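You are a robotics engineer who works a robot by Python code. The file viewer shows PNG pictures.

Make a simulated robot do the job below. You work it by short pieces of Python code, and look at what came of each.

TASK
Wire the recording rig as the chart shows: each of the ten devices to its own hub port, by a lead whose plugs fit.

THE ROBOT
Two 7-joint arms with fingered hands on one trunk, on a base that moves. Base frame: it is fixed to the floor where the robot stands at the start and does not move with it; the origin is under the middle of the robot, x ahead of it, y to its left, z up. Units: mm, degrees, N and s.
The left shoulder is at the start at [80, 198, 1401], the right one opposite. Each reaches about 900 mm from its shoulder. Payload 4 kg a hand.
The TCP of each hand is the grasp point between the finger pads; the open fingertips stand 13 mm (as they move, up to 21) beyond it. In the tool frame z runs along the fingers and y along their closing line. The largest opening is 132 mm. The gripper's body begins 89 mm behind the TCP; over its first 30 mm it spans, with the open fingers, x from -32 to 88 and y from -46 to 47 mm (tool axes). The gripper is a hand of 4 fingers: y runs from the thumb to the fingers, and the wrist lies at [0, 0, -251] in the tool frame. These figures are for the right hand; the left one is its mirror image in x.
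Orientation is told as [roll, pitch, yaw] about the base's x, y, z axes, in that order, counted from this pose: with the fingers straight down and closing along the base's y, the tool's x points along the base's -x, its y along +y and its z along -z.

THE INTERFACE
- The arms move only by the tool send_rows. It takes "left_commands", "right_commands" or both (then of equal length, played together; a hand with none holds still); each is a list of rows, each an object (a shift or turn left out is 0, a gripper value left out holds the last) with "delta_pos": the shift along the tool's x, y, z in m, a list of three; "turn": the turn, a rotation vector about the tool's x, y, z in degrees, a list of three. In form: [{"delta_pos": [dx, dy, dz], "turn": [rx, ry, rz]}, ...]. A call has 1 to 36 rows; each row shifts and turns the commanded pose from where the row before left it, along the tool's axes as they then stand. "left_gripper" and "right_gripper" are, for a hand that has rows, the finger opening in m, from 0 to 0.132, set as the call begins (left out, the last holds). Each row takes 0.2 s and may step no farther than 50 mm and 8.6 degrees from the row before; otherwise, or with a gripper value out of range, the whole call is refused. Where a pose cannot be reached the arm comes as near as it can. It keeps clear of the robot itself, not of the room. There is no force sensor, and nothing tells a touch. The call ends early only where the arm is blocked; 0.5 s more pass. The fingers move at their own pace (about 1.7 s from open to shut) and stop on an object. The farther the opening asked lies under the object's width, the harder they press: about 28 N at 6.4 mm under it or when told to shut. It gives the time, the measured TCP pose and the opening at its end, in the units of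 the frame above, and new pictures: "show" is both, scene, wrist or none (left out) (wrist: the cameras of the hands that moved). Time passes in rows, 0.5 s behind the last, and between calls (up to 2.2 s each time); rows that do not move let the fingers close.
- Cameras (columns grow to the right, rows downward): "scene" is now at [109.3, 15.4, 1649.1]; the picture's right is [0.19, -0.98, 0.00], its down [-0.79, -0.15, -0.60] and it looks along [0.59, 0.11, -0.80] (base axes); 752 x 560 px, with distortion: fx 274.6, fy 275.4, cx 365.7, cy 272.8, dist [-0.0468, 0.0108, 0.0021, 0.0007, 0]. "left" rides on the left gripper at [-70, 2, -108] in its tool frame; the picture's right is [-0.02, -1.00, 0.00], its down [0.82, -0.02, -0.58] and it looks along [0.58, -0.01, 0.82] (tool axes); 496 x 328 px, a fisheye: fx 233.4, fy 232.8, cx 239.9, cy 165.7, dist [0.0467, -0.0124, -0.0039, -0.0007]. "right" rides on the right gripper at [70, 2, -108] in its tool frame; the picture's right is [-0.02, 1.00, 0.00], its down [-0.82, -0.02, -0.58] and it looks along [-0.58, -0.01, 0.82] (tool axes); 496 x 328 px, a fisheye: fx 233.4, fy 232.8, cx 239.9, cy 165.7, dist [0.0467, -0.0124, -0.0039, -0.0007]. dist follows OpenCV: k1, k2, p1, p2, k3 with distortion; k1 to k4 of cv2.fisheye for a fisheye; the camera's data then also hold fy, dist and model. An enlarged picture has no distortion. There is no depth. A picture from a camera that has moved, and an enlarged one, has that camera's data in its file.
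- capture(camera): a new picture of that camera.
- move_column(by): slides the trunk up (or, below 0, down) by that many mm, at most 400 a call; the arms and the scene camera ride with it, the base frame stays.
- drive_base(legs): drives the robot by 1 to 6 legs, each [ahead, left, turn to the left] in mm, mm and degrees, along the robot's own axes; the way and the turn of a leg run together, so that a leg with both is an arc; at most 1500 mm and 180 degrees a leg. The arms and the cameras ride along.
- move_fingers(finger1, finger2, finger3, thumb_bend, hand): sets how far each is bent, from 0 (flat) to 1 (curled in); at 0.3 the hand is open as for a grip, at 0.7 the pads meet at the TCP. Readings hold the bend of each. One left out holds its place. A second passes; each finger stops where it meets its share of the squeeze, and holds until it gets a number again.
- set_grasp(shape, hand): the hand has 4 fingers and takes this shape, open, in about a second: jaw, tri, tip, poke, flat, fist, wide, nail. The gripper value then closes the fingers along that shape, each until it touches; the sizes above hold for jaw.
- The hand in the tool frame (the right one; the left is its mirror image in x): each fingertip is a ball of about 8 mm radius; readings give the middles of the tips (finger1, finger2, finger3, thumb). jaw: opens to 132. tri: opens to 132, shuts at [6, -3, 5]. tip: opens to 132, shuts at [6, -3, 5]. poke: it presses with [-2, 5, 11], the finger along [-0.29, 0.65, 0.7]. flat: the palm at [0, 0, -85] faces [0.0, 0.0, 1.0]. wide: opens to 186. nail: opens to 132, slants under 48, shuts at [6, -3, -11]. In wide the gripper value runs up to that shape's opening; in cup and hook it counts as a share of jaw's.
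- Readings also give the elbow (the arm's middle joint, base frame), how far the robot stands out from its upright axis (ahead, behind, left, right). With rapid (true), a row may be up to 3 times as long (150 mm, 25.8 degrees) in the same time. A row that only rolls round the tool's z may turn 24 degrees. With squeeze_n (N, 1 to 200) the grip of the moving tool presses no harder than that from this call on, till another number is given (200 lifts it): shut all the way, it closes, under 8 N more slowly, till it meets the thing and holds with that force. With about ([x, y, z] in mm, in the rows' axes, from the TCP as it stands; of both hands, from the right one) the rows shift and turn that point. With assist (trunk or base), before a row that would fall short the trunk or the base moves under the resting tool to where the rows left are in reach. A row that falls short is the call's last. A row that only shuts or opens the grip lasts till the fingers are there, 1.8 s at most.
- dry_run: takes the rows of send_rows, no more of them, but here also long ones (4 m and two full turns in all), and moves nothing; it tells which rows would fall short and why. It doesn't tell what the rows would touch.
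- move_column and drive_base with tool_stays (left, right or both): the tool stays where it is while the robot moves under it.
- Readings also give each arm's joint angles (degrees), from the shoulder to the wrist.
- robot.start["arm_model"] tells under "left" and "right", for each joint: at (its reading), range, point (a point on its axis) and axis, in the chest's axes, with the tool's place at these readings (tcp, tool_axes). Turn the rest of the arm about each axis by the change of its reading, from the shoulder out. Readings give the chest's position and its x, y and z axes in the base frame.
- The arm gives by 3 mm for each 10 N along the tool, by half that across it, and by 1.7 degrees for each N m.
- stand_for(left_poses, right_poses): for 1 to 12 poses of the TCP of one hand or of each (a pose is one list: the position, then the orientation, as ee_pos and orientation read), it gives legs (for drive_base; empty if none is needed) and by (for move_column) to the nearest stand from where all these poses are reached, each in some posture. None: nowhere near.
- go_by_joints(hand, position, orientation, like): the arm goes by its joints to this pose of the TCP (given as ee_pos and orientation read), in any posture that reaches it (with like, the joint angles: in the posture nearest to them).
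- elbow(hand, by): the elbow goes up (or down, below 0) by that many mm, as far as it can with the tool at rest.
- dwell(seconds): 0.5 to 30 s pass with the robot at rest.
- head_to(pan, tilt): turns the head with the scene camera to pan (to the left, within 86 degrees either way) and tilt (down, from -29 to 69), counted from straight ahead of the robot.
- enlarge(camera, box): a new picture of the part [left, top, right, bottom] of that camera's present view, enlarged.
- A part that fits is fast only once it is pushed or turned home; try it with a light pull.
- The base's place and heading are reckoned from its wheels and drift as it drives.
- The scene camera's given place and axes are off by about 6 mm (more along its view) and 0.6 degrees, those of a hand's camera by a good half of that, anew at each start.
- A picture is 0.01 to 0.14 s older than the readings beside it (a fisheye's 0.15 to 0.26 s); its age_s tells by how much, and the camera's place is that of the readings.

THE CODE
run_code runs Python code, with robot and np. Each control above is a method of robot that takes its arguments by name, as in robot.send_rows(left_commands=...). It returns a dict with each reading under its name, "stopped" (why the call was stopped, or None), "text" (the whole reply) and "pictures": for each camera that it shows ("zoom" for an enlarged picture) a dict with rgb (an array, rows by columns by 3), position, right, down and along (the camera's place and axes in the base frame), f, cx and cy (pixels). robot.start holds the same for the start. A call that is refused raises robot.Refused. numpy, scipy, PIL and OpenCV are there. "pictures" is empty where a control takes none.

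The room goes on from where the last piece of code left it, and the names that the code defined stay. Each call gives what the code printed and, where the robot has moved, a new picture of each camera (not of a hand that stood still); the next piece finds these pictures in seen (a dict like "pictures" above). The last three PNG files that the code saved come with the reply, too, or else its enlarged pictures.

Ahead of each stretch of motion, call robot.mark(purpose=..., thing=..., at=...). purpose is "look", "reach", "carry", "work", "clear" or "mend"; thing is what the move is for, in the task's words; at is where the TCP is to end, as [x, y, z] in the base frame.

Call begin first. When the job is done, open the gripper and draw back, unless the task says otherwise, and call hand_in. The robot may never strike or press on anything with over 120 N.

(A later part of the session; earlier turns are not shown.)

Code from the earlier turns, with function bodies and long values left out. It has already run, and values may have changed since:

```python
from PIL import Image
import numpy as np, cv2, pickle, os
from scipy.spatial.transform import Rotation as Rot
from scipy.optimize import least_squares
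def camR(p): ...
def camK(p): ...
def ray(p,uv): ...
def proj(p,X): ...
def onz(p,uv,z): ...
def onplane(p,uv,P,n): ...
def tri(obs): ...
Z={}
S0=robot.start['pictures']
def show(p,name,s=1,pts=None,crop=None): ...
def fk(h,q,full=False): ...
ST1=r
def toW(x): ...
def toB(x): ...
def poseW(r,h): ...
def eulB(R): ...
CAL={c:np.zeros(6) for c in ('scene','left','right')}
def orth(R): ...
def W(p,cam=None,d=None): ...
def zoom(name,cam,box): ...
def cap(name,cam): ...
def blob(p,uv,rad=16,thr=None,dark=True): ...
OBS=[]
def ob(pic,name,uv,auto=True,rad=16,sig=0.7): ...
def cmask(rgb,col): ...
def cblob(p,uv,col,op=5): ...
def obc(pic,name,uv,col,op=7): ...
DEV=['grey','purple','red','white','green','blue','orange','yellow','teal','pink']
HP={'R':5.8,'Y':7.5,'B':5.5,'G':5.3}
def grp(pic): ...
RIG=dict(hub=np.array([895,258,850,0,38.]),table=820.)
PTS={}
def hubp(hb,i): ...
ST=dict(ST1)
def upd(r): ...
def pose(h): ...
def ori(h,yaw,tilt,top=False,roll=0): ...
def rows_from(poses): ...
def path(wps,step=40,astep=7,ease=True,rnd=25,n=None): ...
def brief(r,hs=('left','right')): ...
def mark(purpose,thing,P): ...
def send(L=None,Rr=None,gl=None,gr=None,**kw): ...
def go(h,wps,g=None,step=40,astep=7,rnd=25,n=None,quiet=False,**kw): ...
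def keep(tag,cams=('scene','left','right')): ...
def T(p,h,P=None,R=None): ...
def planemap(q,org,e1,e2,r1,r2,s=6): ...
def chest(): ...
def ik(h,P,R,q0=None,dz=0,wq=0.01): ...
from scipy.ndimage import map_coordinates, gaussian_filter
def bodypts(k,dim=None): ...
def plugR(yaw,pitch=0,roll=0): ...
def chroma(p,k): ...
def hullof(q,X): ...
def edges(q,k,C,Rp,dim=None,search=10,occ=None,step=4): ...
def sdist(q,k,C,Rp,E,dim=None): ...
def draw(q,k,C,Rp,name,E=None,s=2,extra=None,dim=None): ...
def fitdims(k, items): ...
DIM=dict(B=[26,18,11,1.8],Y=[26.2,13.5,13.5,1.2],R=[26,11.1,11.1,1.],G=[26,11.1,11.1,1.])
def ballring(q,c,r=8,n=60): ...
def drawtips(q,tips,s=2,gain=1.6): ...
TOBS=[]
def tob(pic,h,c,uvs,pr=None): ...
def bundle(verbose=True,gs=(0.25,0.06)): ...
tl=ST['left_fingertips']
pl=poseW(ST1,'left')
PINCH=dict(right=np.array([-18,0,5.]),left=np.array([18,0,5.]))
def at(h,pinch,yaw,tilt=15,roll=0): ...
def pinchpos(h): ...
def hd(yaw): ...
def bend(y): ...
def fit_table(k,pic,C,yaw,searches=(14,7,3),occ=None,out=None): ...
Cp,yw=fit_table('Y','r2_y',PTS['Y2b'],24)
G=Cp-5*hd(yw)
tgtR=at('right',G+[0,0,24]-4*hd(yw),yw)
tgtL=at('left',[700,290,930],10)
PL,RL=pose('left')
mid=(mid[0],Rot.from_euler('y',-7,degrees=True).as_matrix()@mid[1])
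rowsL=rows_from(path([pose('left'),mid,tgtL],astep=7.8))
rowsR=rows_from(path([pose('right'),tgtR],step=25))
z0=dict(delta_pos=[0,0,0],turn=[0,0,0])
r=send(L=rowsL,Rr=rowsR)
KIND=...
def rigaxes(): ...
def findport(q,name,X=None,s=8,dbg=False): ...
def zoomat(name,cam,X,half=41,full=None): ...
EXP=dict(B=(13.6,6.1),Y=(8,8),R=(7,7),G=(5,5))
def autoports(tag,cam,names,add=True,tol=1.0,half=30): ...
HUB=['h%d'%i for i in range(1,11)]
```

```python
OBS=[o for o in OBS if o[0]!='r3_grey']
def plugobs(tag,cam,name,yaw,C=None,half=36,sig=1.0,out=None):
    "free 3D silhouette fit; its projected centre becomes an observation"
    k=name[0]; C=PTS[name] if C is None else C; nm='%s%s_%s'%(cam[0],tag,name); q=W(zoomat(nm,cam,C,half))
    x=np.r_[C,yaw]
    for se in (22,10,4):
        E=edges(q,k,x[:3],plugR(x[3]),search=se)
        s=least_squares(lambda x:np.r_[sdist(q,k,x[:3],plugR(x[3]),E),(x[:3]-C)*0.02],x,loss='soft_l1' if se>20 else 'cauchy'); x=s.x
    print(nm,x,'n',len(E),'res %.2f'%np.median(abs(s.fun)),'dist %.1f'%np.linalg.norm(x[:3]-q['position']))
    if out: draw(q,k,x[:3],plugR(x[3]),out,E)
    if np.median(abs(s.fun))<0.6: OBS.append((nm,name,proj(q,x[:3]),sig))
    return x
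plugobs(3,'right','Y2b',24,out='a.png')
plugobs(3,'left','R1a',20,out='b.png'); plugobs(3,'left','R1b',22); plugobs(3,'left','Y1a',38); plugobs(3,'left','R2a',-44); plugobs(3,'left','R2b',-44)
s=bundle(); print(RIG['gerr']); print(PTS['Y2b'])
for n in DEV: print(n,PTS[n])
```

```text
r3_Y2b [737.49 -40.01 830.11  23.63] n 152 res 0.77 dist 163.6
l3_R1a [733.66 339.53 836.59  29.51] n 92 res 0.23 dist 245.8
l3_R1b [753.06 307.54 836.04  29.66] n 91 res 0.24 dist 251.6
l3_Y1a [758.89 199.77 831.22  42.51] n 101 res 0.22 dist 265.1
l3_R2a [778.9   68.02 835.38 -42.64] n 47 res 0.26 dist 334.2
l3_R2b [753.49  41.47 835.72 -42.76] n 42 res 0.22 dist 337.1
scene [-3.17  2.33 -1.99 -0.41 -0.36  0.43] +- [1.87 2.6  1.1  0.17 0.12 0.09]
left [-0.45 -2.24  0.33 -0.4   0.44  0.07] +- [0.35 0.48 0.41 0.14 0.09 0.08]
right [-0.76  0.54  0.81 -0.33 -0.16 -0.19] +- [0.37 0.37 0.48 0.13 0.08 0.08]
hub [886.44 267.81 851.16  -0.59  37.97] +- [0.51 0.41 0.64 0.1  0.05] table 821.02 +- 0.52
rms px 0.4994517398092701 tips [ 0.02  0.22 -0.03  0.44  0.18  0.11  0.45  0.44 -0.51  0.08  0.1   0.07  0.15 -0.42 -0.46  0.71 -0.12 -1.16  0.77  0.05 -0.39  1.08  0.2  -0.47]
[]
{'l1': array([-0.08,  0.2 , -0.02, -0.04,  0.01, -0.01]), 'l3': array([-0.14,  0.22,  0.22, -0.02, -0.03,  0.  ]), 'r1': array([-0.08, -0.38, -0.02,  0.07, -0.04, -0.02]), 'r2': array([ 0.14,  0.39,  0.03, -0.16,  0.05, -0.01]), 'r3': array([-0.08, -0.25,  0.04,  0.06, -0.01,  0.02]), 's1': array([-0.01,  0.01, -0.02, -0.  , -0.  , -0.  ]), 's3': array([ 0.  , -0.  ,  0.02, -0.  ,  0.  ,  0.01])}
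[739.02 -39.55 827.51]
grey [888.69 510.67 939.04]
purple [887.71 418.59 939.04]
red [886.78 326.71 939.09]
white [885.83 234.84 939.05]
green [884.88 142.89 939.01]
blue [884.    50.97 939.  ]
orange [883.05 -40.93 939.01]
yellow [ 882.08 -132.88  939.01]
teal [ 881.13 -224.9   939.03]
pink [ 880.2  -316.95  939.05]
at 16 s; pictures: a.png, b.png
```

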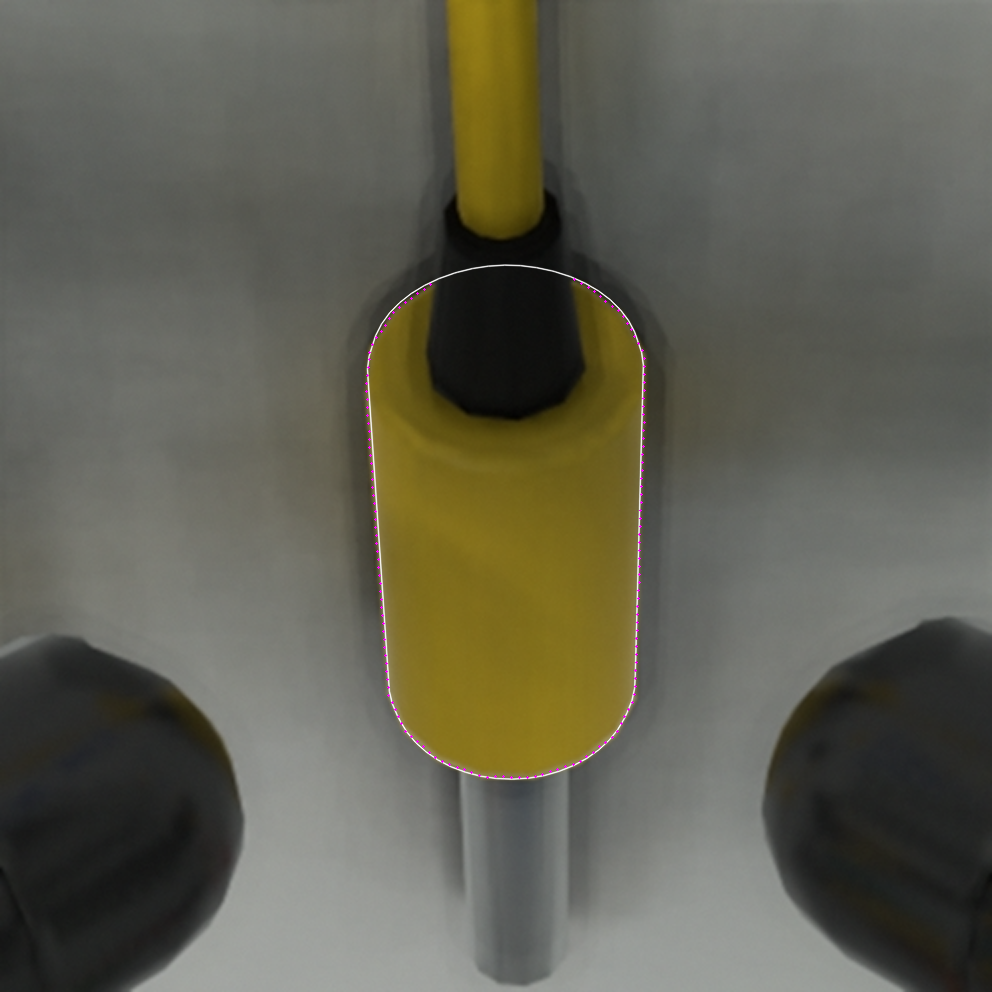

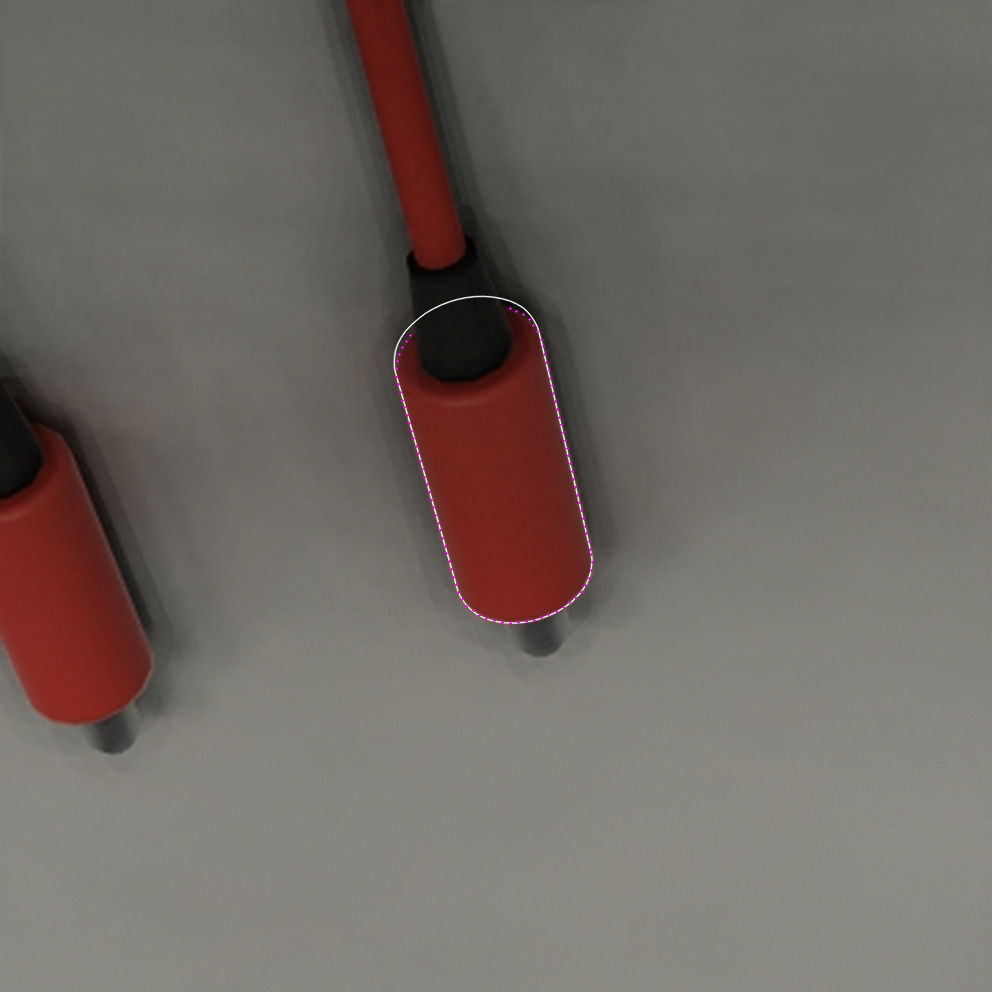

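```python
OBS.append(('r3_Y2b','Y2b',np.array(proj(W(Z['r3_Y2b']),fit_table('Y','r3_Y2b',PTS['Y2b'],23.6)[0])),1.5))
def fitdims(k,items,rr=1.2):
    x=np.r_[DIM[k],np.concatenate([np.r_[c[:2],y] for c,y,_ in items])]
    def dm(x): return [x[0],x[1],x[2] if k=='B' else x[1],x[3]]
    def cc(x,i): return np.r_[x[4+3*i:6+3*i],RIG['table']+dm(x)[2]/2]
    for search,loss in ((22,'soft_l1'),(8,'soft_l1'),(4,'cauchy')):
        E=[[(W(Z[p]),edges(W(Z[p]),k,cc(x,i),plugR(x[6+3*i]),dm(x),search)) for p in it[2]] for i,it in enumerate(items)]
        def f(x):
            o=[sdist(q,k,cc(x,i),plugR(x[6+3*i]),e,dm(x)) for i in range(len(items)) for q,e in E[i] if len(e)]
            o.append([(x[3]-rr)*2,(x[2]-dm(x)[2])]); return np.concatenate(o)
        s=least_squares(f,x,loss=loss); x=s.x
    print(k,np.array(dm(x)),x[4:].reshape(-1,3).tolist(),np.median(abs(s.fun))); return x,dm(x),E
fitdims('Y',[(PTS['Y2b'],24,['r3_Y2b'])]); fitdims('Y',[(PTS['Y2a'],24,['r2_y']),(PTS['Y2b'],25,['r2_y'])]); fitdims('Y',[(PTS['Y1a'],42,['l3_Y1a'])])
fitdims('R',[(PTS['R1a'],29,['l3_R1a']),(PTS['R1b'],29,['l3_R1b'])]); fitdims('R',[(PTS['R2b'],-44,['r2_r']),(PTS['R2a'],-44,['r2_r'])])
fitdims('G',[(PTS['G1b'],86,['r2_g']),(PTS['G1a'],88,['r2_g'])])
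q=W(Z['r2_b']); fitdims('B',[(onz(q,(226,163),826.5),-74,['r2_b']),(onz(q,(316,387),826.5),-74,['r2_b']),(PTS['B3a'],92,['r1_t'])],1.8)
q=W(Z['r3_Y2b']); print([ (onz(q,uv,828)-PTS['Y2b'])@hd(23.6) for uv in [(258,490)]])
q=W(Z['r2_y']); print([ (onz(q,uv,828)-PTS['Y2b'])@hd(23.6) for uv in [(373,364)]])
q=W(Z['r2_r']); print([ (onz(q,uv,826.7)-PTS['R2b'])@hd(-44) for uv in [(72,242),(328,145)]])
q=W(Z['r2_g']); print([ (onz(q,uv,826.7)-PTS['G1b'])@hd(86) for uv in [(395,347),(209,291)]])
q=W(Z['r1_t']); print([ (onz(q,uv,826.5)-PTS['B3a'])@hd(92) for uv in [(385,270),(146,289)]])
```

```text
plug Y [740.1  -38.88] yaw 24.3 n 147 med res 1.04
Y [26.27 13.94 13.94  1.33] [[739.5731095913744, -38.913424461957504, 23.89114413206568]] 0.2466108689392854
Y [26.48 13.67 13.67  1.27] [[753.8926798995963, -76.05454210025039, 24.17139460649075], [737.4162008011182, -40.317138726957516, 24.30522568054191]] 0.17980420336584757
Y [23.21 13.79 13.79  0.63] [[765.2092412259375, 200.10489862041177, 42.29330329452544]] 0.16979278923937713
R [26.53 11.78 11.78  1.  ] [[744.0148492001348, 344.14843367059103, 29.713412686083313], [763.9998478785847, 310.2965547292671, 29.76801469747075]] 0.10011432263923314
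R [24.37 11.58 11.58  0.  ] [[763.6675368487128, 29.950877002506804, -44.21641101569809], [789.8372057940758, 57.90850297131132, -43.64284933694918]] 0.14074473813907673
G [27.04 11.25 11.25  1.13] [[664.5299045636372, -269.60719277536293, 85.23484308104915], [709.9219770602024, -298.158091249128, 87.70371989234428]] 0.15541718781082636
B [25.45 17.72 11.83  1.87] [[655.9635865751858, -174.47635161168427, -73.78212285285996], [694.4274469494783, -163.99504893936447, -74.2742175115667], [529.2519736468911, -44.66760984115014, 92.79347719881785]] 0.2128996926484632
[np.float64(43.07881584955897)]
[np.float64(39.32208193185787)]
[np.float64(21.197518838419644), np.float64(-23.956152754493242)]
[np.float64(27.90127726229338), np.float64(-23.057136520171593)]
[np.float64(23.12809802388339), np.float64(-22.497522715037302)]
at 16 s; pictures: none, as the robot has not moved
```

```python
DIM=dict(B=[25.8,17.9,11.6,1.8],Y=[26.2,13.9,13.9,1.3],R=[26.2,11.7,11.7,1.],G=[26.2,11.3,11.3,1.]); HP.update(R=5.8,Y=6.95,B=5.7,G=5.6)
PIN=dict(B=9.5,Y=27.5,R=9.,G=14.5)
Cp,yw=fit_table('Y','r3_Y2b',PTS['Y2b'],24)
G=Cp-5*hd(yw); G[2]=RIG['table']+8.6
tg=at('right',G,yw); mark('reach','plug of a yellow lead',tg[0])
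r=go('right',[tg],step=10); print(pinchpos('right')-G)
keep(4); zoomat('r4_p','right',Cp); fit_table('Y','r4_p',Cp,yw,out='a.png')
```

```text
plug Y [739.6 -38.9] yaw 23.9 n 150 med res 0.26
t 17.2 stopped None
right P [716.   -49.53 829.4 ] tilt 15.4 w 184.5 q [-5.8, -11.5, 31.2, 73.9, 33.4, -94.4, -79.9]
   tips [[18.3, 100.5, -11.2], [-18.1, 20.0, 4.5], [-18.4, -19.5, 5.2], [18.1, -99.4, -13.0]] bend [0.04, 0.63, 0.63, 0.0]
[-1.93 -1.08 -0.26]
plug Y [737.9  -41.53] yaw 24.0 n 143 med res 0.81
at 17 s; pictures: scene, right, a.png
```

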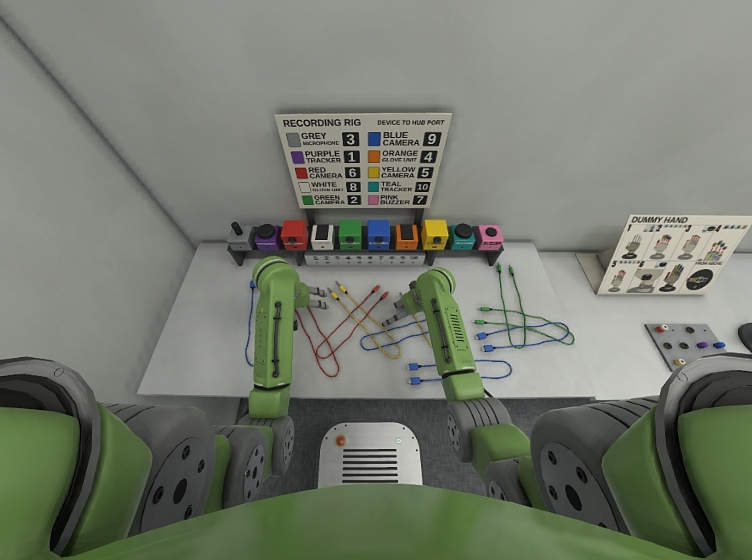

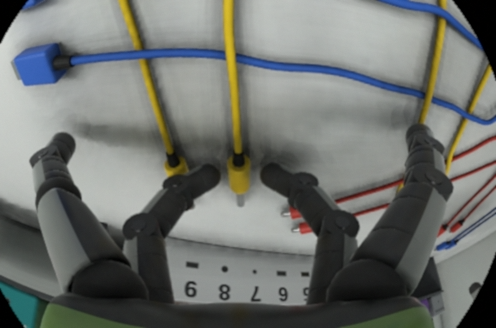

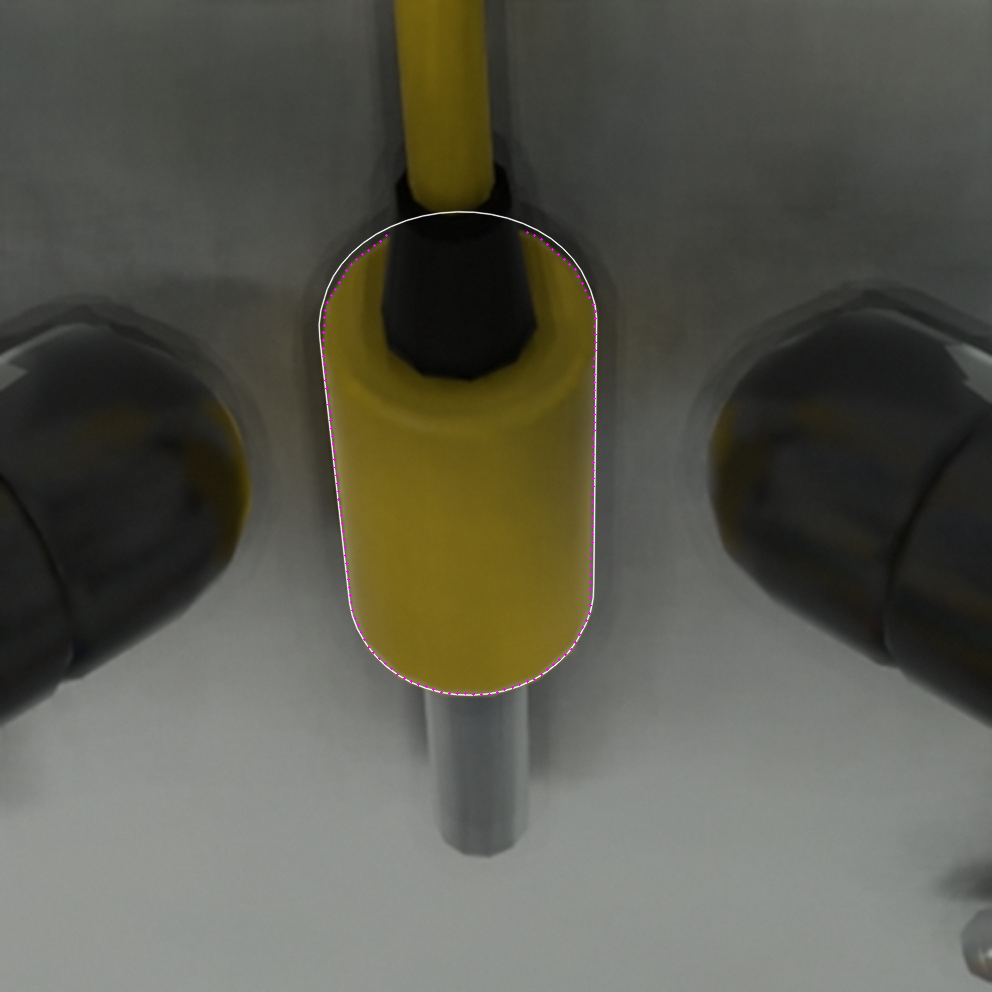

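```python
o=autoports(4,'right',HUB)
P,R=pose('right'); print(P,Rot.from_matrix(R@tg[1].T).as_rotvec()*57.3, ST['chest position'],ST['chest axes'])
C,A=chest(); p,r_=fk('right',ST['right_joint angles']); print(C+A@p-P)
q=W(Z['r4_p'],d=np.zeros(6)); print(R.T@(q['position']-P),R.T@q['along'],R.T@q['right'])
q=W(Z['r3_p'],d=np.zeros(6)); print(q['position'],q['along'])
x=plugobs(4,'right','Y2b',24,out='a.png'); print(R.T@(x[:3]-P))
zoomat('s4_p','scene',Cp); show(Z['s4_p'],'b.png',1)
```

```text
right h5 size 13.4 5.8 off 2.25 0.43 
  right h6 size 13.4 5.8 off 2.16 0.45 
  right h7 size 4.8 4.6 off 1.97 0.46 
  right h8 size 7.8 7.6 off 1.89 0.52 
  right h9 size 13.5 5.8 off 1.72 0.57 
[716.   -49.53 829.4 ] [ 0.34 -0.29 -0.12] [194.9, 124.8, 1400.9] [[0.982, 0.1891, -0.0015], [-0.1891, 0.982, 0.0], [0.0015, 0.0003, 1.0]]
[-0.32  0.55  2.36]
[  69.08    2.2  -109.05] [-0.58 -0.01  0.82] [-0.03  1.   -0.  ]
[624.6  -87.39 940.  ] [ 0.71  0.3  -0.64]
r4_Y2b [739.81 -40.72 826.68  23.87] n 163 res 0.29 dist 149.6
[-23.71  -1.53   9.35]
at 17 s; pictures: a.png, b.png
```

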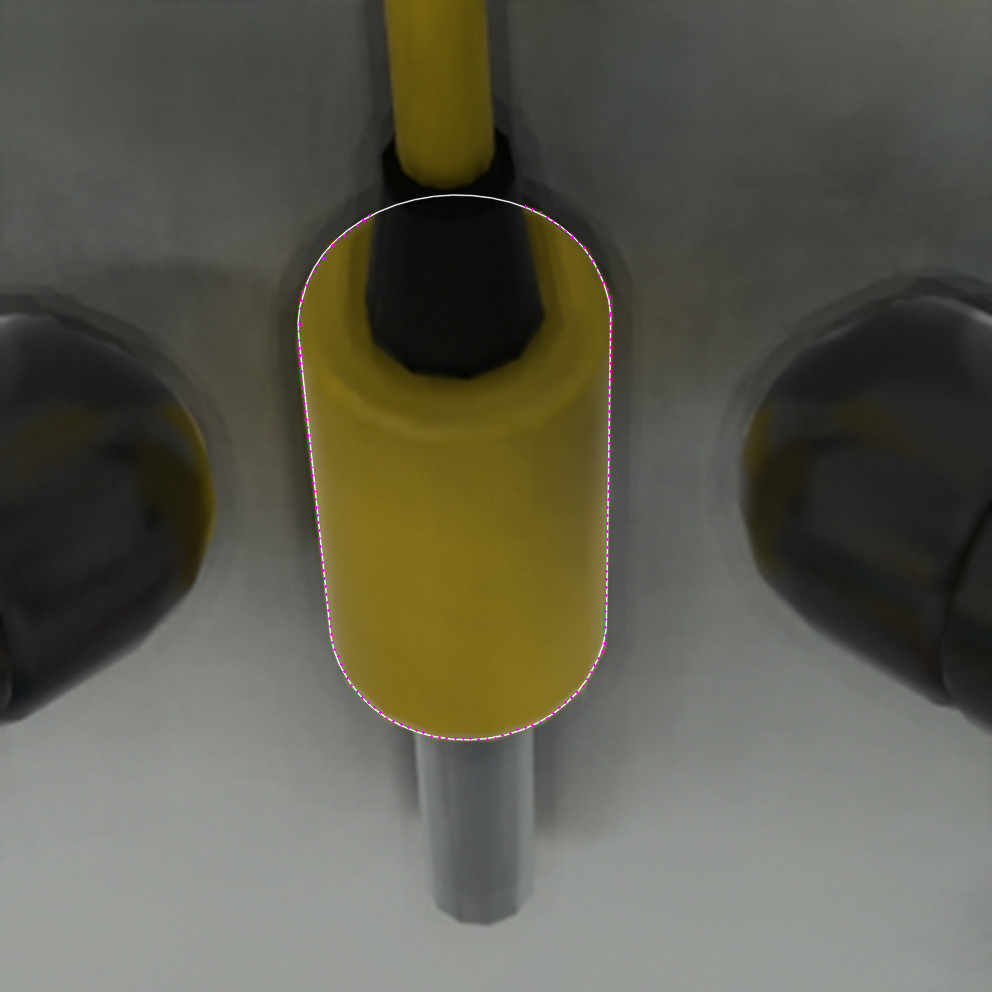

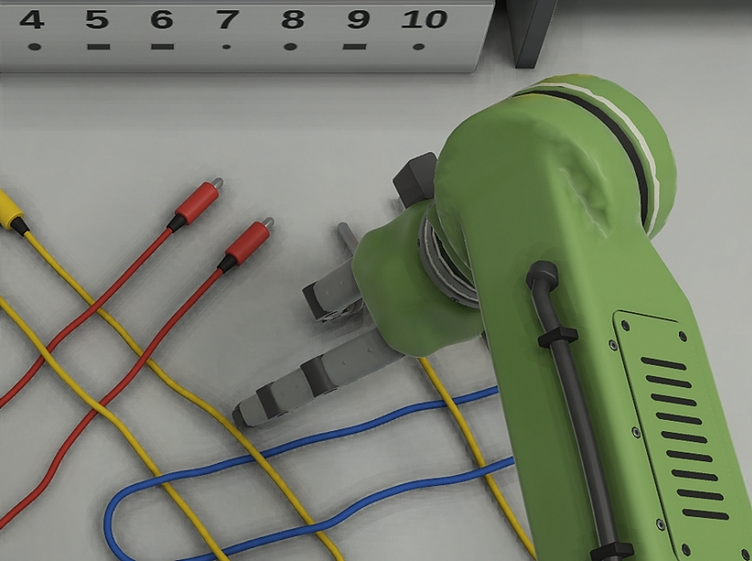

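```python
def camintool(p,P,R):
    q=W(p,cam='right',d=np.zeros(6)); return R.T@(q['position']-P), camR(q)@R
st0=robot.start
for nm,p,pr in [('r0',S0['right'],poseW(st0,'right')),('r1',Z['r1'],poseW(ST1,'right')),('r4',Z['r4'],pose('right')),('r4z',Z['r4_p'],pose('right')),('l0',S0['left'],poseW(st0,'left')),('l1',Z['l1'],poseW(ST1,'left')),('l4',Z['l4'],pose('left'))]:
    a,b=camintool(p,*pr); print(nm,a,(b*100).ravel())
for pic,h,P,R,c,uv in TOBS[:7:3]:
    a,b=camintool(Z[pic],P,R); print(pic,a,(b*100).ravel())
print(r['text'])
print(Z['r4']['position'],Z['r4_p']['position'],Z['r4_h8']['position'])
```

```text
r0 [  72.1     3.51 -106.91] [ -2.33  99.97  -0.04 -81.5   -1.92 -57.92 -57.9   -1.32  81.52]
r1 [  69.34    3.12 -107.93] [ -2.39  99.97  -0.13 -81.67  -2.03 -57.68 -57.66  -1.27  81.69]
r4 [  65.99    2.54 -132.89] [ -1.49  99.99   0.3  -82.17  -1.05 -56.99 -56.98  -1.09  82.17]
r4z [  69.08    2.2  -109.05] [ -2.51  99.97  -0.01 -81.56  -2.05 -57.83 -57.81  -1.44  81.58]
l0 [ -68.7    1.6 -107.7] [ -2.53 -99.97   0.03  81.63  -2.08 -57.72  57.7   -1.43  81.66]
l1 [ -69.05    2.22 -107.88] [ -2.59 -99.97   0.01  81.45  -2.12 -57.98  57.96  -1.49  81.48]
l4 [ -70.85    1.65 -110.44] [ -2.37 -99.97   0.19  81.54  -2.04 -57.85  57.84  -1.22  81.57]
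r2_t1 [  70.51    3.07 -107.26] [ -2.46  99.97  -0.16 -81.67  -2.1  -57.66 -57.65  -1.29  81.7 ]
r2_t4 [  70.51    3.07 -107.26] [ -2.46  99.97  -0.16 -81.67  -2.1  -57.66 -57.65  -1.29  81.7 ]
r2_f [  70.6     3.11 -107.29] [ -2.44  99.97  -0.16 -81.66  -2.09 -57.68 -57.66  -1.27  81.69]
time: 17.2
left_ee_pos: [612.8, 412.2, 930.2]
left_orientation: [-0.3, 14.9, -158.8]
left_grip_width: 132.0
left_shape: jaw
left_bend: [0.3, 0.3, 0.3, 0.3]
left_fingertips: [[-18.3, 73.7, 5.2], [17.5, 74.1, 5.1], [17.9, -74.8, 4.9], [-18.5, -74.7, 5.4]]
left_joint angles: [-1.3, 0.8, -2.1, 119.3, 43.5, -129.8, -32.7]
left_elbow: [268.1, 341.0, 1062.3]
right_ee_pos: [712.3, 88.0, 829.4]
right_orientation: [0.2, -15.4, 34.7]
right_grip_width: 184.5
right_shape: fingers
right_bend: [0.04, 0.63, 0.63, 0.0]
right_fingertips: [[18.3, 100.5, -11.2], [-18.1, 20.0, 4.5], [-18.4, -19.5, 5.2], [18.1, -99.4, -13.0]]
right_joint angles: [-5.8, -11.5, 31.2, 73.9, 33.4, -94.4, -79.9]
right_elbow: [362.7, -36.2, 1088.4]
right joints allow a turn about the tool's z of: [250.0, -90.0]
trunk travel left (down, up): [-811.0, 29.0]
robot x, y, heading: [195.1, 122.5, 10.8]
stands out: [546.0, 275.0, 290.0, 275.0]
chest position: [194.9, 124.8, 1400.9]
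chest axes: [[0.982, 0.1891, -0.0015], [-0.1891, 0.982, 0.0], [0.0015, 0.0003, 1.0]]
head pan, tilt: [0.0, 56.1]
[629.8  33.4 940. ] [632.7  35.1 916.2] [632.7  35.1 916.2]
at 17 s; pictures: none, as the robot has not moved
```

```python
_A=orth(np.array([[-0.0244,0.9997,-0.0008],[-0.8158,-0.0205,-0.5781],[-0.5779,-0.0135,0.8160]]))
TC=dict(right=(np.array([70,2.3,-108.]),_A),left=(np.array([-70,2.3,-108.]),orth(np.array([[-0.0244,-0.9997,0.0008],[0.8158,-0.0205,-0.5781],[0.5779,-0.0135,0.8160]]))))
def T(p,h=None,P=None,R=None,d=None):
    "picture with its camera in the tool frame (constant mount + correction)"
    h=p['cam']; pos,A=TC[h]; d=CAL[h] if d is None else d
    A2=Rot.from_rotvec(np.radians(d[3:])).as_matrix().T@A; q=dict(p); q.update(position=pos+A.T@d[:3],right=A2[0],down=A2[1],along=A2[2]); return q
def cam2ee(p):
    q=W(p,d=np.zeros(6)); pos,A=TC[p['cam']]; R=orth(camR(q).T@A); return q['position']-R@pos,R
import inspect
src=inspect.getsource(bundle) if 0 else None
def bundle(verbose=True,gs=(0.65,0.12)):
    names=sorted({o[1] for o in OBS if not(o[1][0]=='h' and o[1][1:].isdigit())})
    groups=sorted({grp(o[0]) for o in OBS}); cams=['scene','left','right']
    x0=[CAL[c] for c in cams]+[RIG['hub'],[RIG['table']]]+[PTS[n] for n in names]
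    x0.append(np.concatenate([RIG.get('gerr',{}).get(g,np.zeros(6)) for g in groups])); x0=np.concatenate(x0); k0=24; k1=k0+3*len(names)
    # observations as rays in the camera frame
    gi=np.array([groups.index(grp(o[0])) for o in OBS]); ci=np.array([cams.index(Z[o[0]]['cam']) for o in OBS]); alln=names+HUB; ni=np.array([alln.index(o[1]) for o in OBS])
    O=[];RC=[];D=[];F=[]
    for o in OBS:
        q=W(Z[o[0]],d=np.zeros(6)); a,d=ray(q,o[2]); O.append(a);RC.append(camR(q));D.append(camR(q)@d); F.append(min(q['f'],1400 if Z[o[0]]['cam']!='scene' else 1650)/o[3])
    O,RC,D,F=map(np.array,(O,RC,D,F)); E1=np.cross(D,[0,1,0]);E1/=np.linalg.norm(E1,axis=1)[:,None];E2=np.cross(D,E1)
    TR=[]
    for pic,h,P,R,c,uv in TOBS:
        q0=T(Z[pic],d=np.zeros(6)); o,d=ray(q0,uv); TR.append((cams.index(h),camR(q0)@(c-o),camR(q0)@d))
    pl=[i for i,n in enumerate(names) if n[0] in HP]; dv=[i for i,n in enumerate(names) if n in DEV]
    def res(x,det=False):
        hb=x[18:23]; tz=x[23]; P=np.vstack([x[k0:k1].reshape(-1,3)]+[hubp(hb,i) for i in range(1,11)])
        d=x[:18].reshape(3,6)[ci]+x[k1:].reshape(-1,6)[gi]
        c=np.einsum('nij,nj->ni',RC,P[ni]-O)-d[:,:3]; c=Rot.from_rotvec(-np.radians(d[:,3:])).apply(c); c/=np.linalg.norm(c,axis=1)[:,None]
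        e=np.c_[(c*E1).sum(1),(c*E2).sum(1)]*F[:,None]
        RM=[Rot.from_rotvec(np.radians(x[6*i+3:6*i+6])).as_matrix() for i in range(3)]
        tr=np.array([np.linalg.norm(np.cross(c-x[6*k:6*k+3],RM[k]@d))-8.1 for k,c,d in TR])
        if det: return e,tr
        a=np.radians(hb[3]); dz=P[dv,2]; du=P[dv,0]*np.cos(a)+P[dv,1]*np.sin(a)
        out=[e,tr/0.6,x[0:6]/[4,4,7,.6,.6,.6],x[6:12]/[2.5,2.5,4,.35,.35,.35],x[12:18]/[2.5,2.5,4,.35,.35,.35],x[k1:]/np.tile([gs[0]]*3+[gs[1]]*3,len(groups)),
             [(P[i,2]-tz-HP[names[i][0]])/0.5 for i in pl],(dz-dz.mean())/0.15,(du-du.mean())/0.15,[(hb[4]-38)/0.02]]
        return np.concatenate([np.ravel(o) for o in out])
    s=least_squares(res,x0,loss='soft_l1',f_scale=2.0,x_scale='jac',max_nfev=30); x=s.x
    sd=np.sqrt(np.diag(np.linalg.pinv(s.jac.T@s.jac)))
    for i,c in enumerate(cams): CAL[c]=x[6*i:6*i+6].copy()
    RIG['hub']=x[18:23].copy(); RIG['table']=x[23]
    for i,n in enumerate(names): PTS[n]=x[k0+3*i:k0+3*i+3].copy()
    for i in range(1,11): PTS['h%d'%i]=hubp(RIG['hub'],i)
    RIG['gerr']={g:x[k1+6*i:k1+6*i+6] for i,g in enumerate(groups)}
    if verbose:
        for i,c in enumerate(cams): print(c,CAL[c],'+-',sd[6*i:6*i+6])
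        print('hub',RIG['hub'],'+-',sd[18:23],'table %.2f +- %.2f'%(x[23],sd[23]))
        e,tr=res(x,True); print('rms',np.sqrt((e**2).sum(1).mean()),'tips rms %.2f'%np.sqrt((tr**2).mean())); print([(o[0],o[1],ee.round(1)) for o,ee in zip(OBS,e) if np.linalg.norm(ee)>2.5])
    return s
tp4=np.array([[-18,19.75,4.85],[-18,-19.75,4.85]])
tob('r4_Y2b','right',tp4[1],[(107,252),(92,190),(60,165)]); tob('r4_Y2b','right',tp4[0],[(371,238),(395,178),(460,148)])
s=bundle(); 
for g,v in RIG['gerr'].items(): print(g,v)
def inhand(h,k,x0,tag,out=None,prior=None,searches=(22,10,4)):
    pass
q=T(Z['r4_Y2b']); P,R=pose('right')
qw=W(Z['r4_Y2b'],d=CAL['right']+RIG['gerr']['r4']); Rt=camR(qw).T@camR(q); Pt=qw['position']-Rt@q['position']
print('vision pose',Pt,'pinch',Pt+Rt@PINCH['right'],'rot vs reading',np.degrees(Rot.from_matrix(Rt@R.T).as_rotvec()),'plug',PTS['Y2b'])
Image.fromarray(drawtips(q,tp4,2,1.5)).save('a.png')
```

```text
scene [-3.72  1.91 -2.04 -0.46 -0.31  0.52] +- [2.17 2.89 0.95 0.2  0.15 0.13]
left [ 0.33 -1.07  0.35 -0.12  0.33  0.14] +- [0.48 0.52 0.47 0.18 0.14 0.11]
right [-0.05 -0.25  0.73 -0.3  -0.2  -0.12] +- [0.37 0.39 0.48 0.15 0.11 0.1 ]
hub [886.63 267.67 850.25  -0.7   38.  ] +- [0.59 0.54 0.7  0.12 0.02] table 820.31 +- 0.57
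rms 0.4018755625933757 tips rms 0.32
[]
l1 [-0.46  0.25  0.12 -0.04 -0.03 -0.05]
l3 [-0.39  0.21  0.58 -0.02 -0.02  0.06]
r1 [-0.56 -0.59 -0.02  0.04 -0.05  0.  ]
r2 [-0.04  0.77  0.09 -0.1  -0.01  0.01]
r3 [-0.42 -0.79 -0.1   0.01 -0.05  0.04]
r4 [ 0.8   0.57 -0.05  0.01  0.06 -0.06]
s1 [-0.05  0.08 -0.1  -0.01 -0.01  0.01]
s3 [-0.04 -0.03  0.09 -0.01 -0.    0.01]
vision pose [716.6  -48.5  831.15] pinch [733.69 -40.96 831.11] rot vs reading [-0.03 -0.02  0.04] plug [738.36 -39.6  827.03]
at 17 s; pictures: a.png
```

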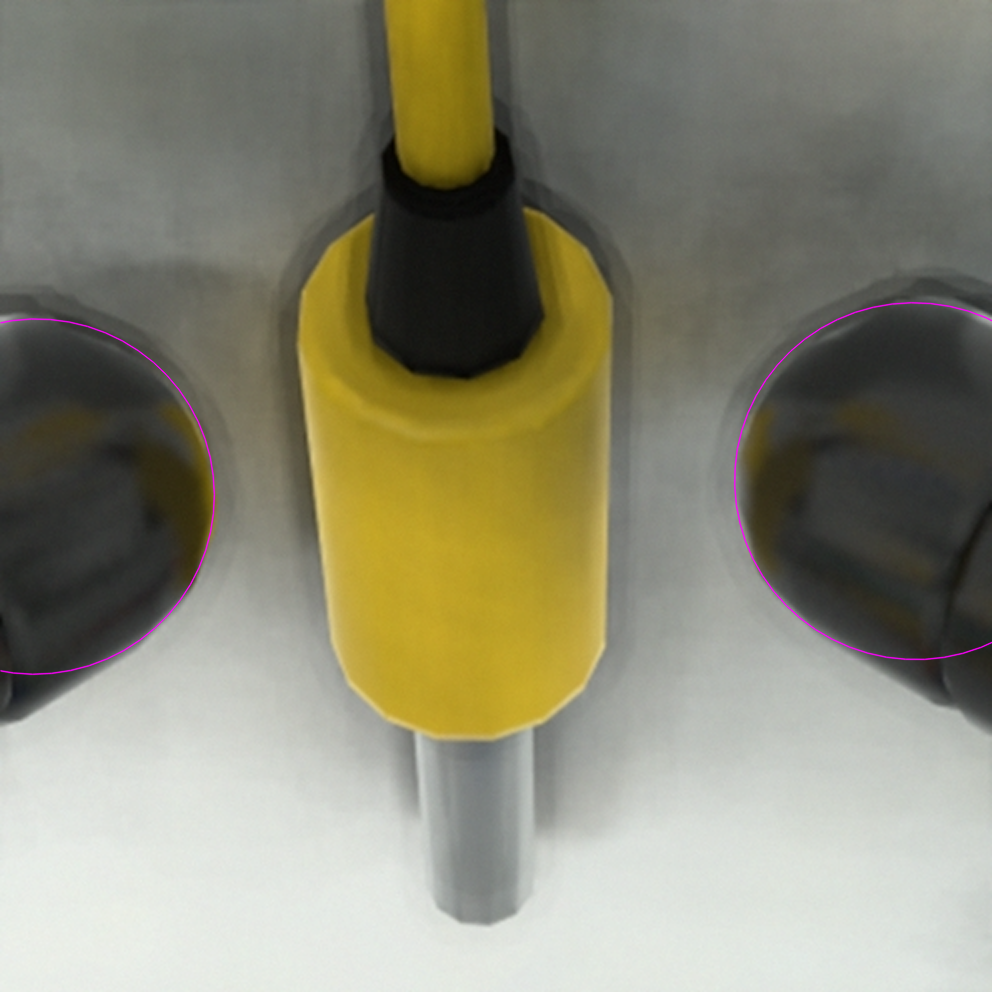

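```python
def vispose(g,h):
    p=[Z[o[0]] for o in OBS if grp(o[0])==g][0]; q=T(p); qw=W(p,d=CAL[h]+RIG['gerr'][g]); Rt=camR(qw).T@camR(q); return qw['position']-Rt@q['position'],Rt
print('vision step 3->4',vispose('r4','right')[0]-vispose('r3','right')[0],'commanded',tg[0]-[713.37,-51.56,853.5])
print('vis3-ee3',vispose('r3','right')[0]-[713.37,-51.56,853.5],'vis2-ee2',vispose('r2','right')[0]-TOBS[0][2],'vis1-ee1',vispose('r1','right')[0]-poseW(ST1,'right')[0])
EST=dict(right=vispose('r4','right'),left=vispose('l3','left')); VAR=dict(right=0.3,left=0.3); LOG=[]
def rpose(h): return poseW(ST,h)
def pose(h): return EST[h]
def fuse(h,pred,dist):
    "blend the commanded step with the two noisy readings"
    P1,R1=rpose(h); P2,R2=cam2ee(cap('_f'+h,h)); Pm=(P1+P2)/2; Rm=orth(R1+R2)
    v=VAR[h]+0.3**2+(0.004*dist)**2; e=Pm-pred[0]
    k=v/(v+0.25) if np.linalg.norm(e)<3 else 0.95
    EST[h]=(pred[0]+k*e,Rm); VAR[h]=max((1-k)*v,0.08)
    LOG.append((h,pred,(P1,R1),(P2,R2)))
    print(' ',h,'read-pred',P1-pred[0],P2-pred[0],'rot',np.degrees(Rot.from_matrix(Rm@pred[1].T).as_rotvec()))
def brief(r,hs=('left','right')):
    print('t',r['time'],'stopped',r['stopped'])
    for h in hs:
        P,R=pose(h); z=R[:,2]
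        print(h,'pinch',pinchpos(h),'tilt %.1f'%np.degrees(np.arccos(-z[2])),'q',r[h+'_joint angles'],'tips',r[h+'_fingertips'][1:3],'bend',r[h+'_bend'])
def go(h,wps,step=40,astep=7,rnd=25,n=None,quiet=False,hold=0,**kw):
    pp=path([pose(h)]+wps,step,astep,rnd=rnd,n=n); rows=rows_from(pp)+[dict(delta_pos=[0,0,0],turn=[0,0,0])]*hold
    r=send(L=rows,**kw) if h=='left' else send(Rr=rows,**kw)
    fuse(h,pp[-1],np.linalg.norm(pp[-1][0]-pp[0][0]))
    if not quiet: brief(r,[h])
    return r
def shift(h,d,**kw):
    P,R=pose(h); return go(h,[(P+np.array(d,float),R)],**kw)
def fingers(h,**kw):
    r=upd(robot.move_fingers(hand=h,**kw)); brief(r,[h]); return r
lat=np.array([-np.sin(np.radians(24)),np.cos(np.radians(24)),0])
shift('right',-1.0*lat+[0,0,-2.0])
fingers('right',finger2=0.75,finger3=0.75)
```

```text
vision step 3->4 [  4.4    2.8  -21.79] commanded [  4.58   3.07 -23.71]
vis3-ee3 [-1.17  0.26 -0.56] vis2-ee2 [ 0.06  0.81 -0.3 ] vis1-ee1 [-0.09  0.26 -0.56]
  right read-pred [-0.86 -0.45  0.05] [0.19 1.27 0.45] rot [ 0.08 -0.16 -0.08]
t 17.6 stopped None
right pinch [733.91 -41.65 829.32] tilt 15.6 q [-5.7, -11.5, 31.1, 73.9, 33.3, -94.1, -80.2] tips [[-18.1, 20.0, 4.5], [-17.8, -19.1, 5.2]] bend [0.04, 0.63, 0.63, 0.0]
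t 18.4 stopped None
right pinch [733.91 -41.65 829.32] tilt 15.6 q [-5.6, -11.4, 31.0, 73.8, 33.3, -94.0, -80.3] tips [[-18.0, 12.5, 4.5], [-17.8, -12.9, 3.7]] bend [0.04, 0.67, 0.68, 0.0]
at 18 s; pictures: scene
```

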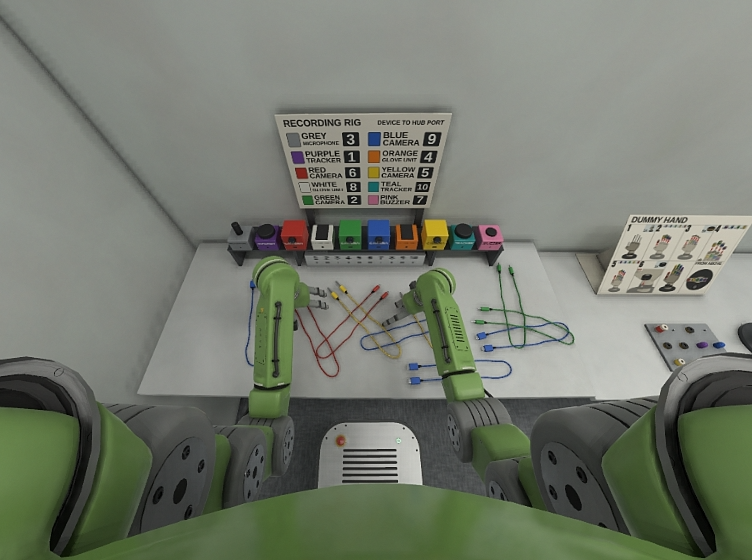

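```python
def fingerocc(h):
    tips=np.array(ST[h+'_fingertips'][1:3],float)
    def occ(o,x):
        d=x-o; L=np.linalg.norm(d); d=d/L
        for c in tips:
            for t in (0,6,12,20):
                cc=c+t*np.array([0,np.sign(c[1]-tips[:,1].mean())*0.68,-0.73]); s=(cc-o)@d
                if np.linalg.norm(cc-o-s*d)<8.9 and s<L+6: return True
        return False
    return occ
def toolbasis(h,tilt=15):
    "axes (forward, left, up) of a level plug, in the tool frame"
    return ori(h,0,tilt).T
def zoomtool(name,h,X,half=41):
    full=T(cap('_f'+h,h)); return T(zoomat(name,h,X,half,full))
HELD={}
def inhand(h,k,x0=None,out=None,searches=(22,10,4),half=40,tag='h',w=None,quiet=False):
    "plug centre (fwd,left,up from the pinch) and yaw,pitch,roll in the hand"
    B=toolbasis(h); x0=np.array(HELD[h][1] if x0 is None else x0,float); x=x0.copy(); occ=fingerocc(h)
    q=zoomtool(h[0]+'_'+tag,h,PINCH[h]+B@(x0[:3]+[8,0,0]),half)
    f=lambda x:(PINCH[h]+B@x[:3],B@plugR(*x[3:]))
    w=np.array([.3,.3,.3,.1,.1,.1 if k=='B' else 10] if w is None else w)
    for se in searches:
        E=edges(q,k,*f(x),search=se,occ=occ,step=3)
        s=least_squares(lambda x:np.r_[sdist(q,k,*f(x),E),(x-x0)*w],x,loss='soft_l1' if se>15 else 'cauchy'); x=s.x
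    sd=np.sqrt(np.diag(np.linalg.pinv(s.jac.T@s.jac)))
    if not quiet: print('in hand',x,'+-',sd,'n',len(E),'res %.2f'%np.median(abs(s.fun[:-6])))
    HELD[h]=(k,x)
    if out:
        im=draw(q,k,*f(x),None,E); C,Rp=f(x); drawpin(im,q,k,C,Rp); Image.fromarray(im).save(out)
    return x
def pinpts(k):
    L=DIM[k][0]/2
    if k=='B': 
        sec=lambda x,w,t:[[x,a*w,b*t] for a in(1,-1) for b in(1,-1)]
        return np.array(sec(L,6,2.25)+sec(L+PIN[k]-2,6,2.25)+sec(L+PIN[k],5.2,1.4))
    r=dict(Y=3.175,R=2.75,G=1.75)[k]; an=np.linspace(0,2*np.pi,24,endpoint=False)
    return np.concatenate([np.c_[np.full(24,x),rr*np.cos(an),rr*np.sin(an)] for x,rr in [(L,r),(L+PIN[k]-2.2,r),(L+PIN[k],r*.55)]])
def drawpin(im,q,k,C,Rp,s=2):
    poly=hullof(q,C+pinpts(k)@Rp.T)[0]; cv2.polylines(im,[((poly+.5)*s*8-4).astype(np.int32)],True,(0,255,255),1,cv2.LINE_AA,3)
x=inhand('right','Y',[5.5,0,-2.5,0,0,0],out='a.png'); print(rpose('right')[0],ST['right_orientation'])
```

```text
in hand [ 5.05  0.26 -1.53  0.23 -0.87  0.  ] +- [0.58 0.02 0.45 0.1  0.64 0.1 ] n 106 res 0.27
[718.22 -50.17 828.8 ] [0.2, -15.4, 34.7]
at 18 s; pictures: a.png
```

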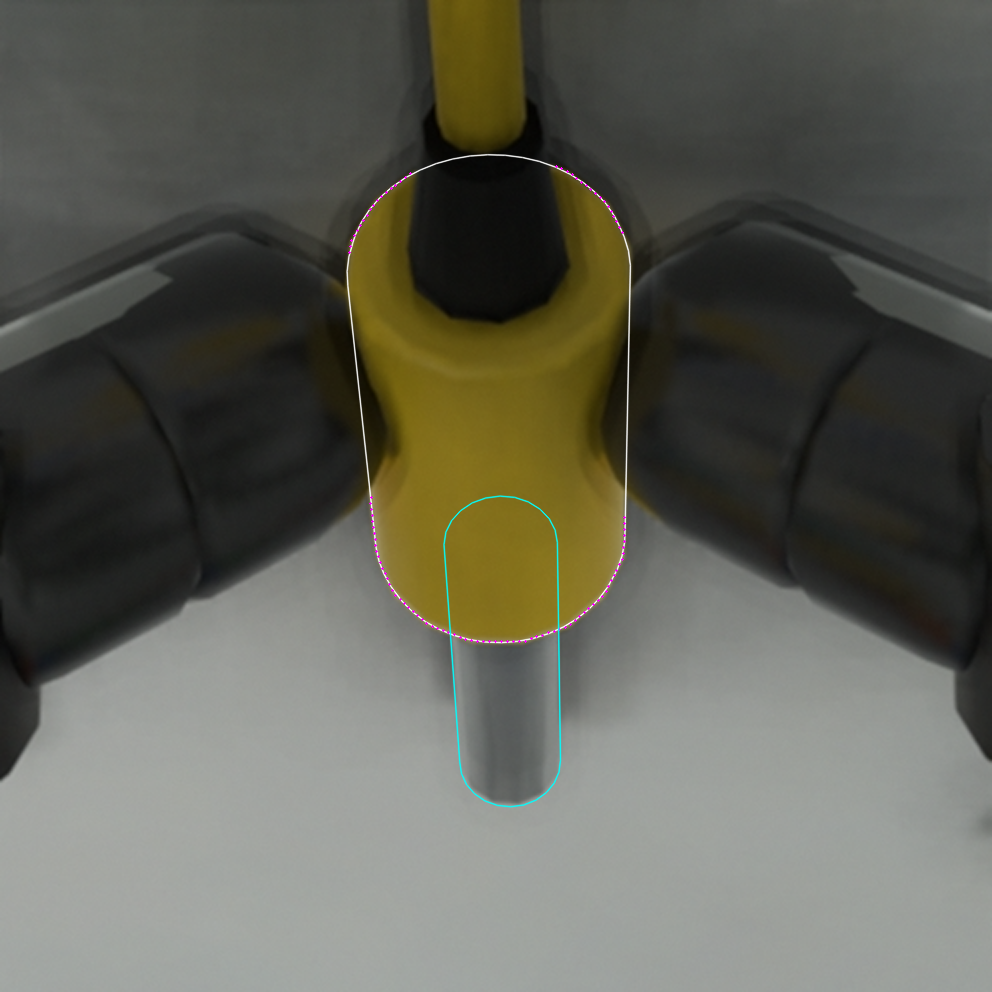

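```python
def plugpose(h,PR=None):
    P,R=pose(h) if PR is None else PR; k,x=HELD[h]; B=toolbasis(h); return P+R@(PINCH[h]+B@x[:3]),R@B@plugR(*x[3:])
def tipof(h,PR=None):
    k=HELD[h][0]; C,Rp=plugpose(h,PR); return C+Rp[:,0]*(DIM[k][0]/2+PIN[k]),Rp
def handfor(h,tip,roll=0,pitch=0,yaw=None):
    "hand pose that puts the held plug's tip at tip, along the rig's normal"
    k,x=HELD[h]; B=toolbasis(h); yaw=RIG['hub'][3] if yaw is None else yaw
    Rp=plugR(yaw,pitch,roll); R=Rp@(B@plugR(*x[3:])).T
    C=np.array(tip,float)-Rp[:,0]*(DIM[k][0]/2+PIN[k]); return C-R@(PINCH[h]+B@x[:3]),R
n_,l_,u_=rigaxes()
tg=handfor('right',PTS['h8']-12*n_); P,R=pose('right')
mark('carry','yellow plug to hub port 8',tg[0])
pp=path([(P,R),(P+[0,0,14],R)],step=7,ease=False)[:-1]+path([(P+[0,0,14],R),(P+[10,5,30],R),(tg[0]+[-25,-8,8],tg[1]),tg],step=22,astep=5)
r=send(Rr=rows_from(pp)); fuse('right',pp[-1],110); brief(r,['right'])
x=inhand('right','Y',out='a.png')
```

```text
right read-pred [ 0.37 -1.61 -2.99] [-0.08 -0.74 -5.36] rot [-0.31  0.57  0.23]
t 21.1 stopped None
right pinch [825.85   1.12 847.55] tilt 15.3 q [-14.7, 8.9, 27.6, 54.7, 22.6, -91.1, -47.3] tips [[-18.1, 10.6, 4.6], [-17.5, -14.1, 4.9]] bend [0.06, 0.69, 0.66, 0.0]
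in hand [ 4.78 -1.42 -2.43  2.58  1.62 -0.  ] +- [0.56 0.03 0.44 0.1  0.68 0.1 ] n 108 res 0.25
at 21 s; pictures: scene, right, a.png
```

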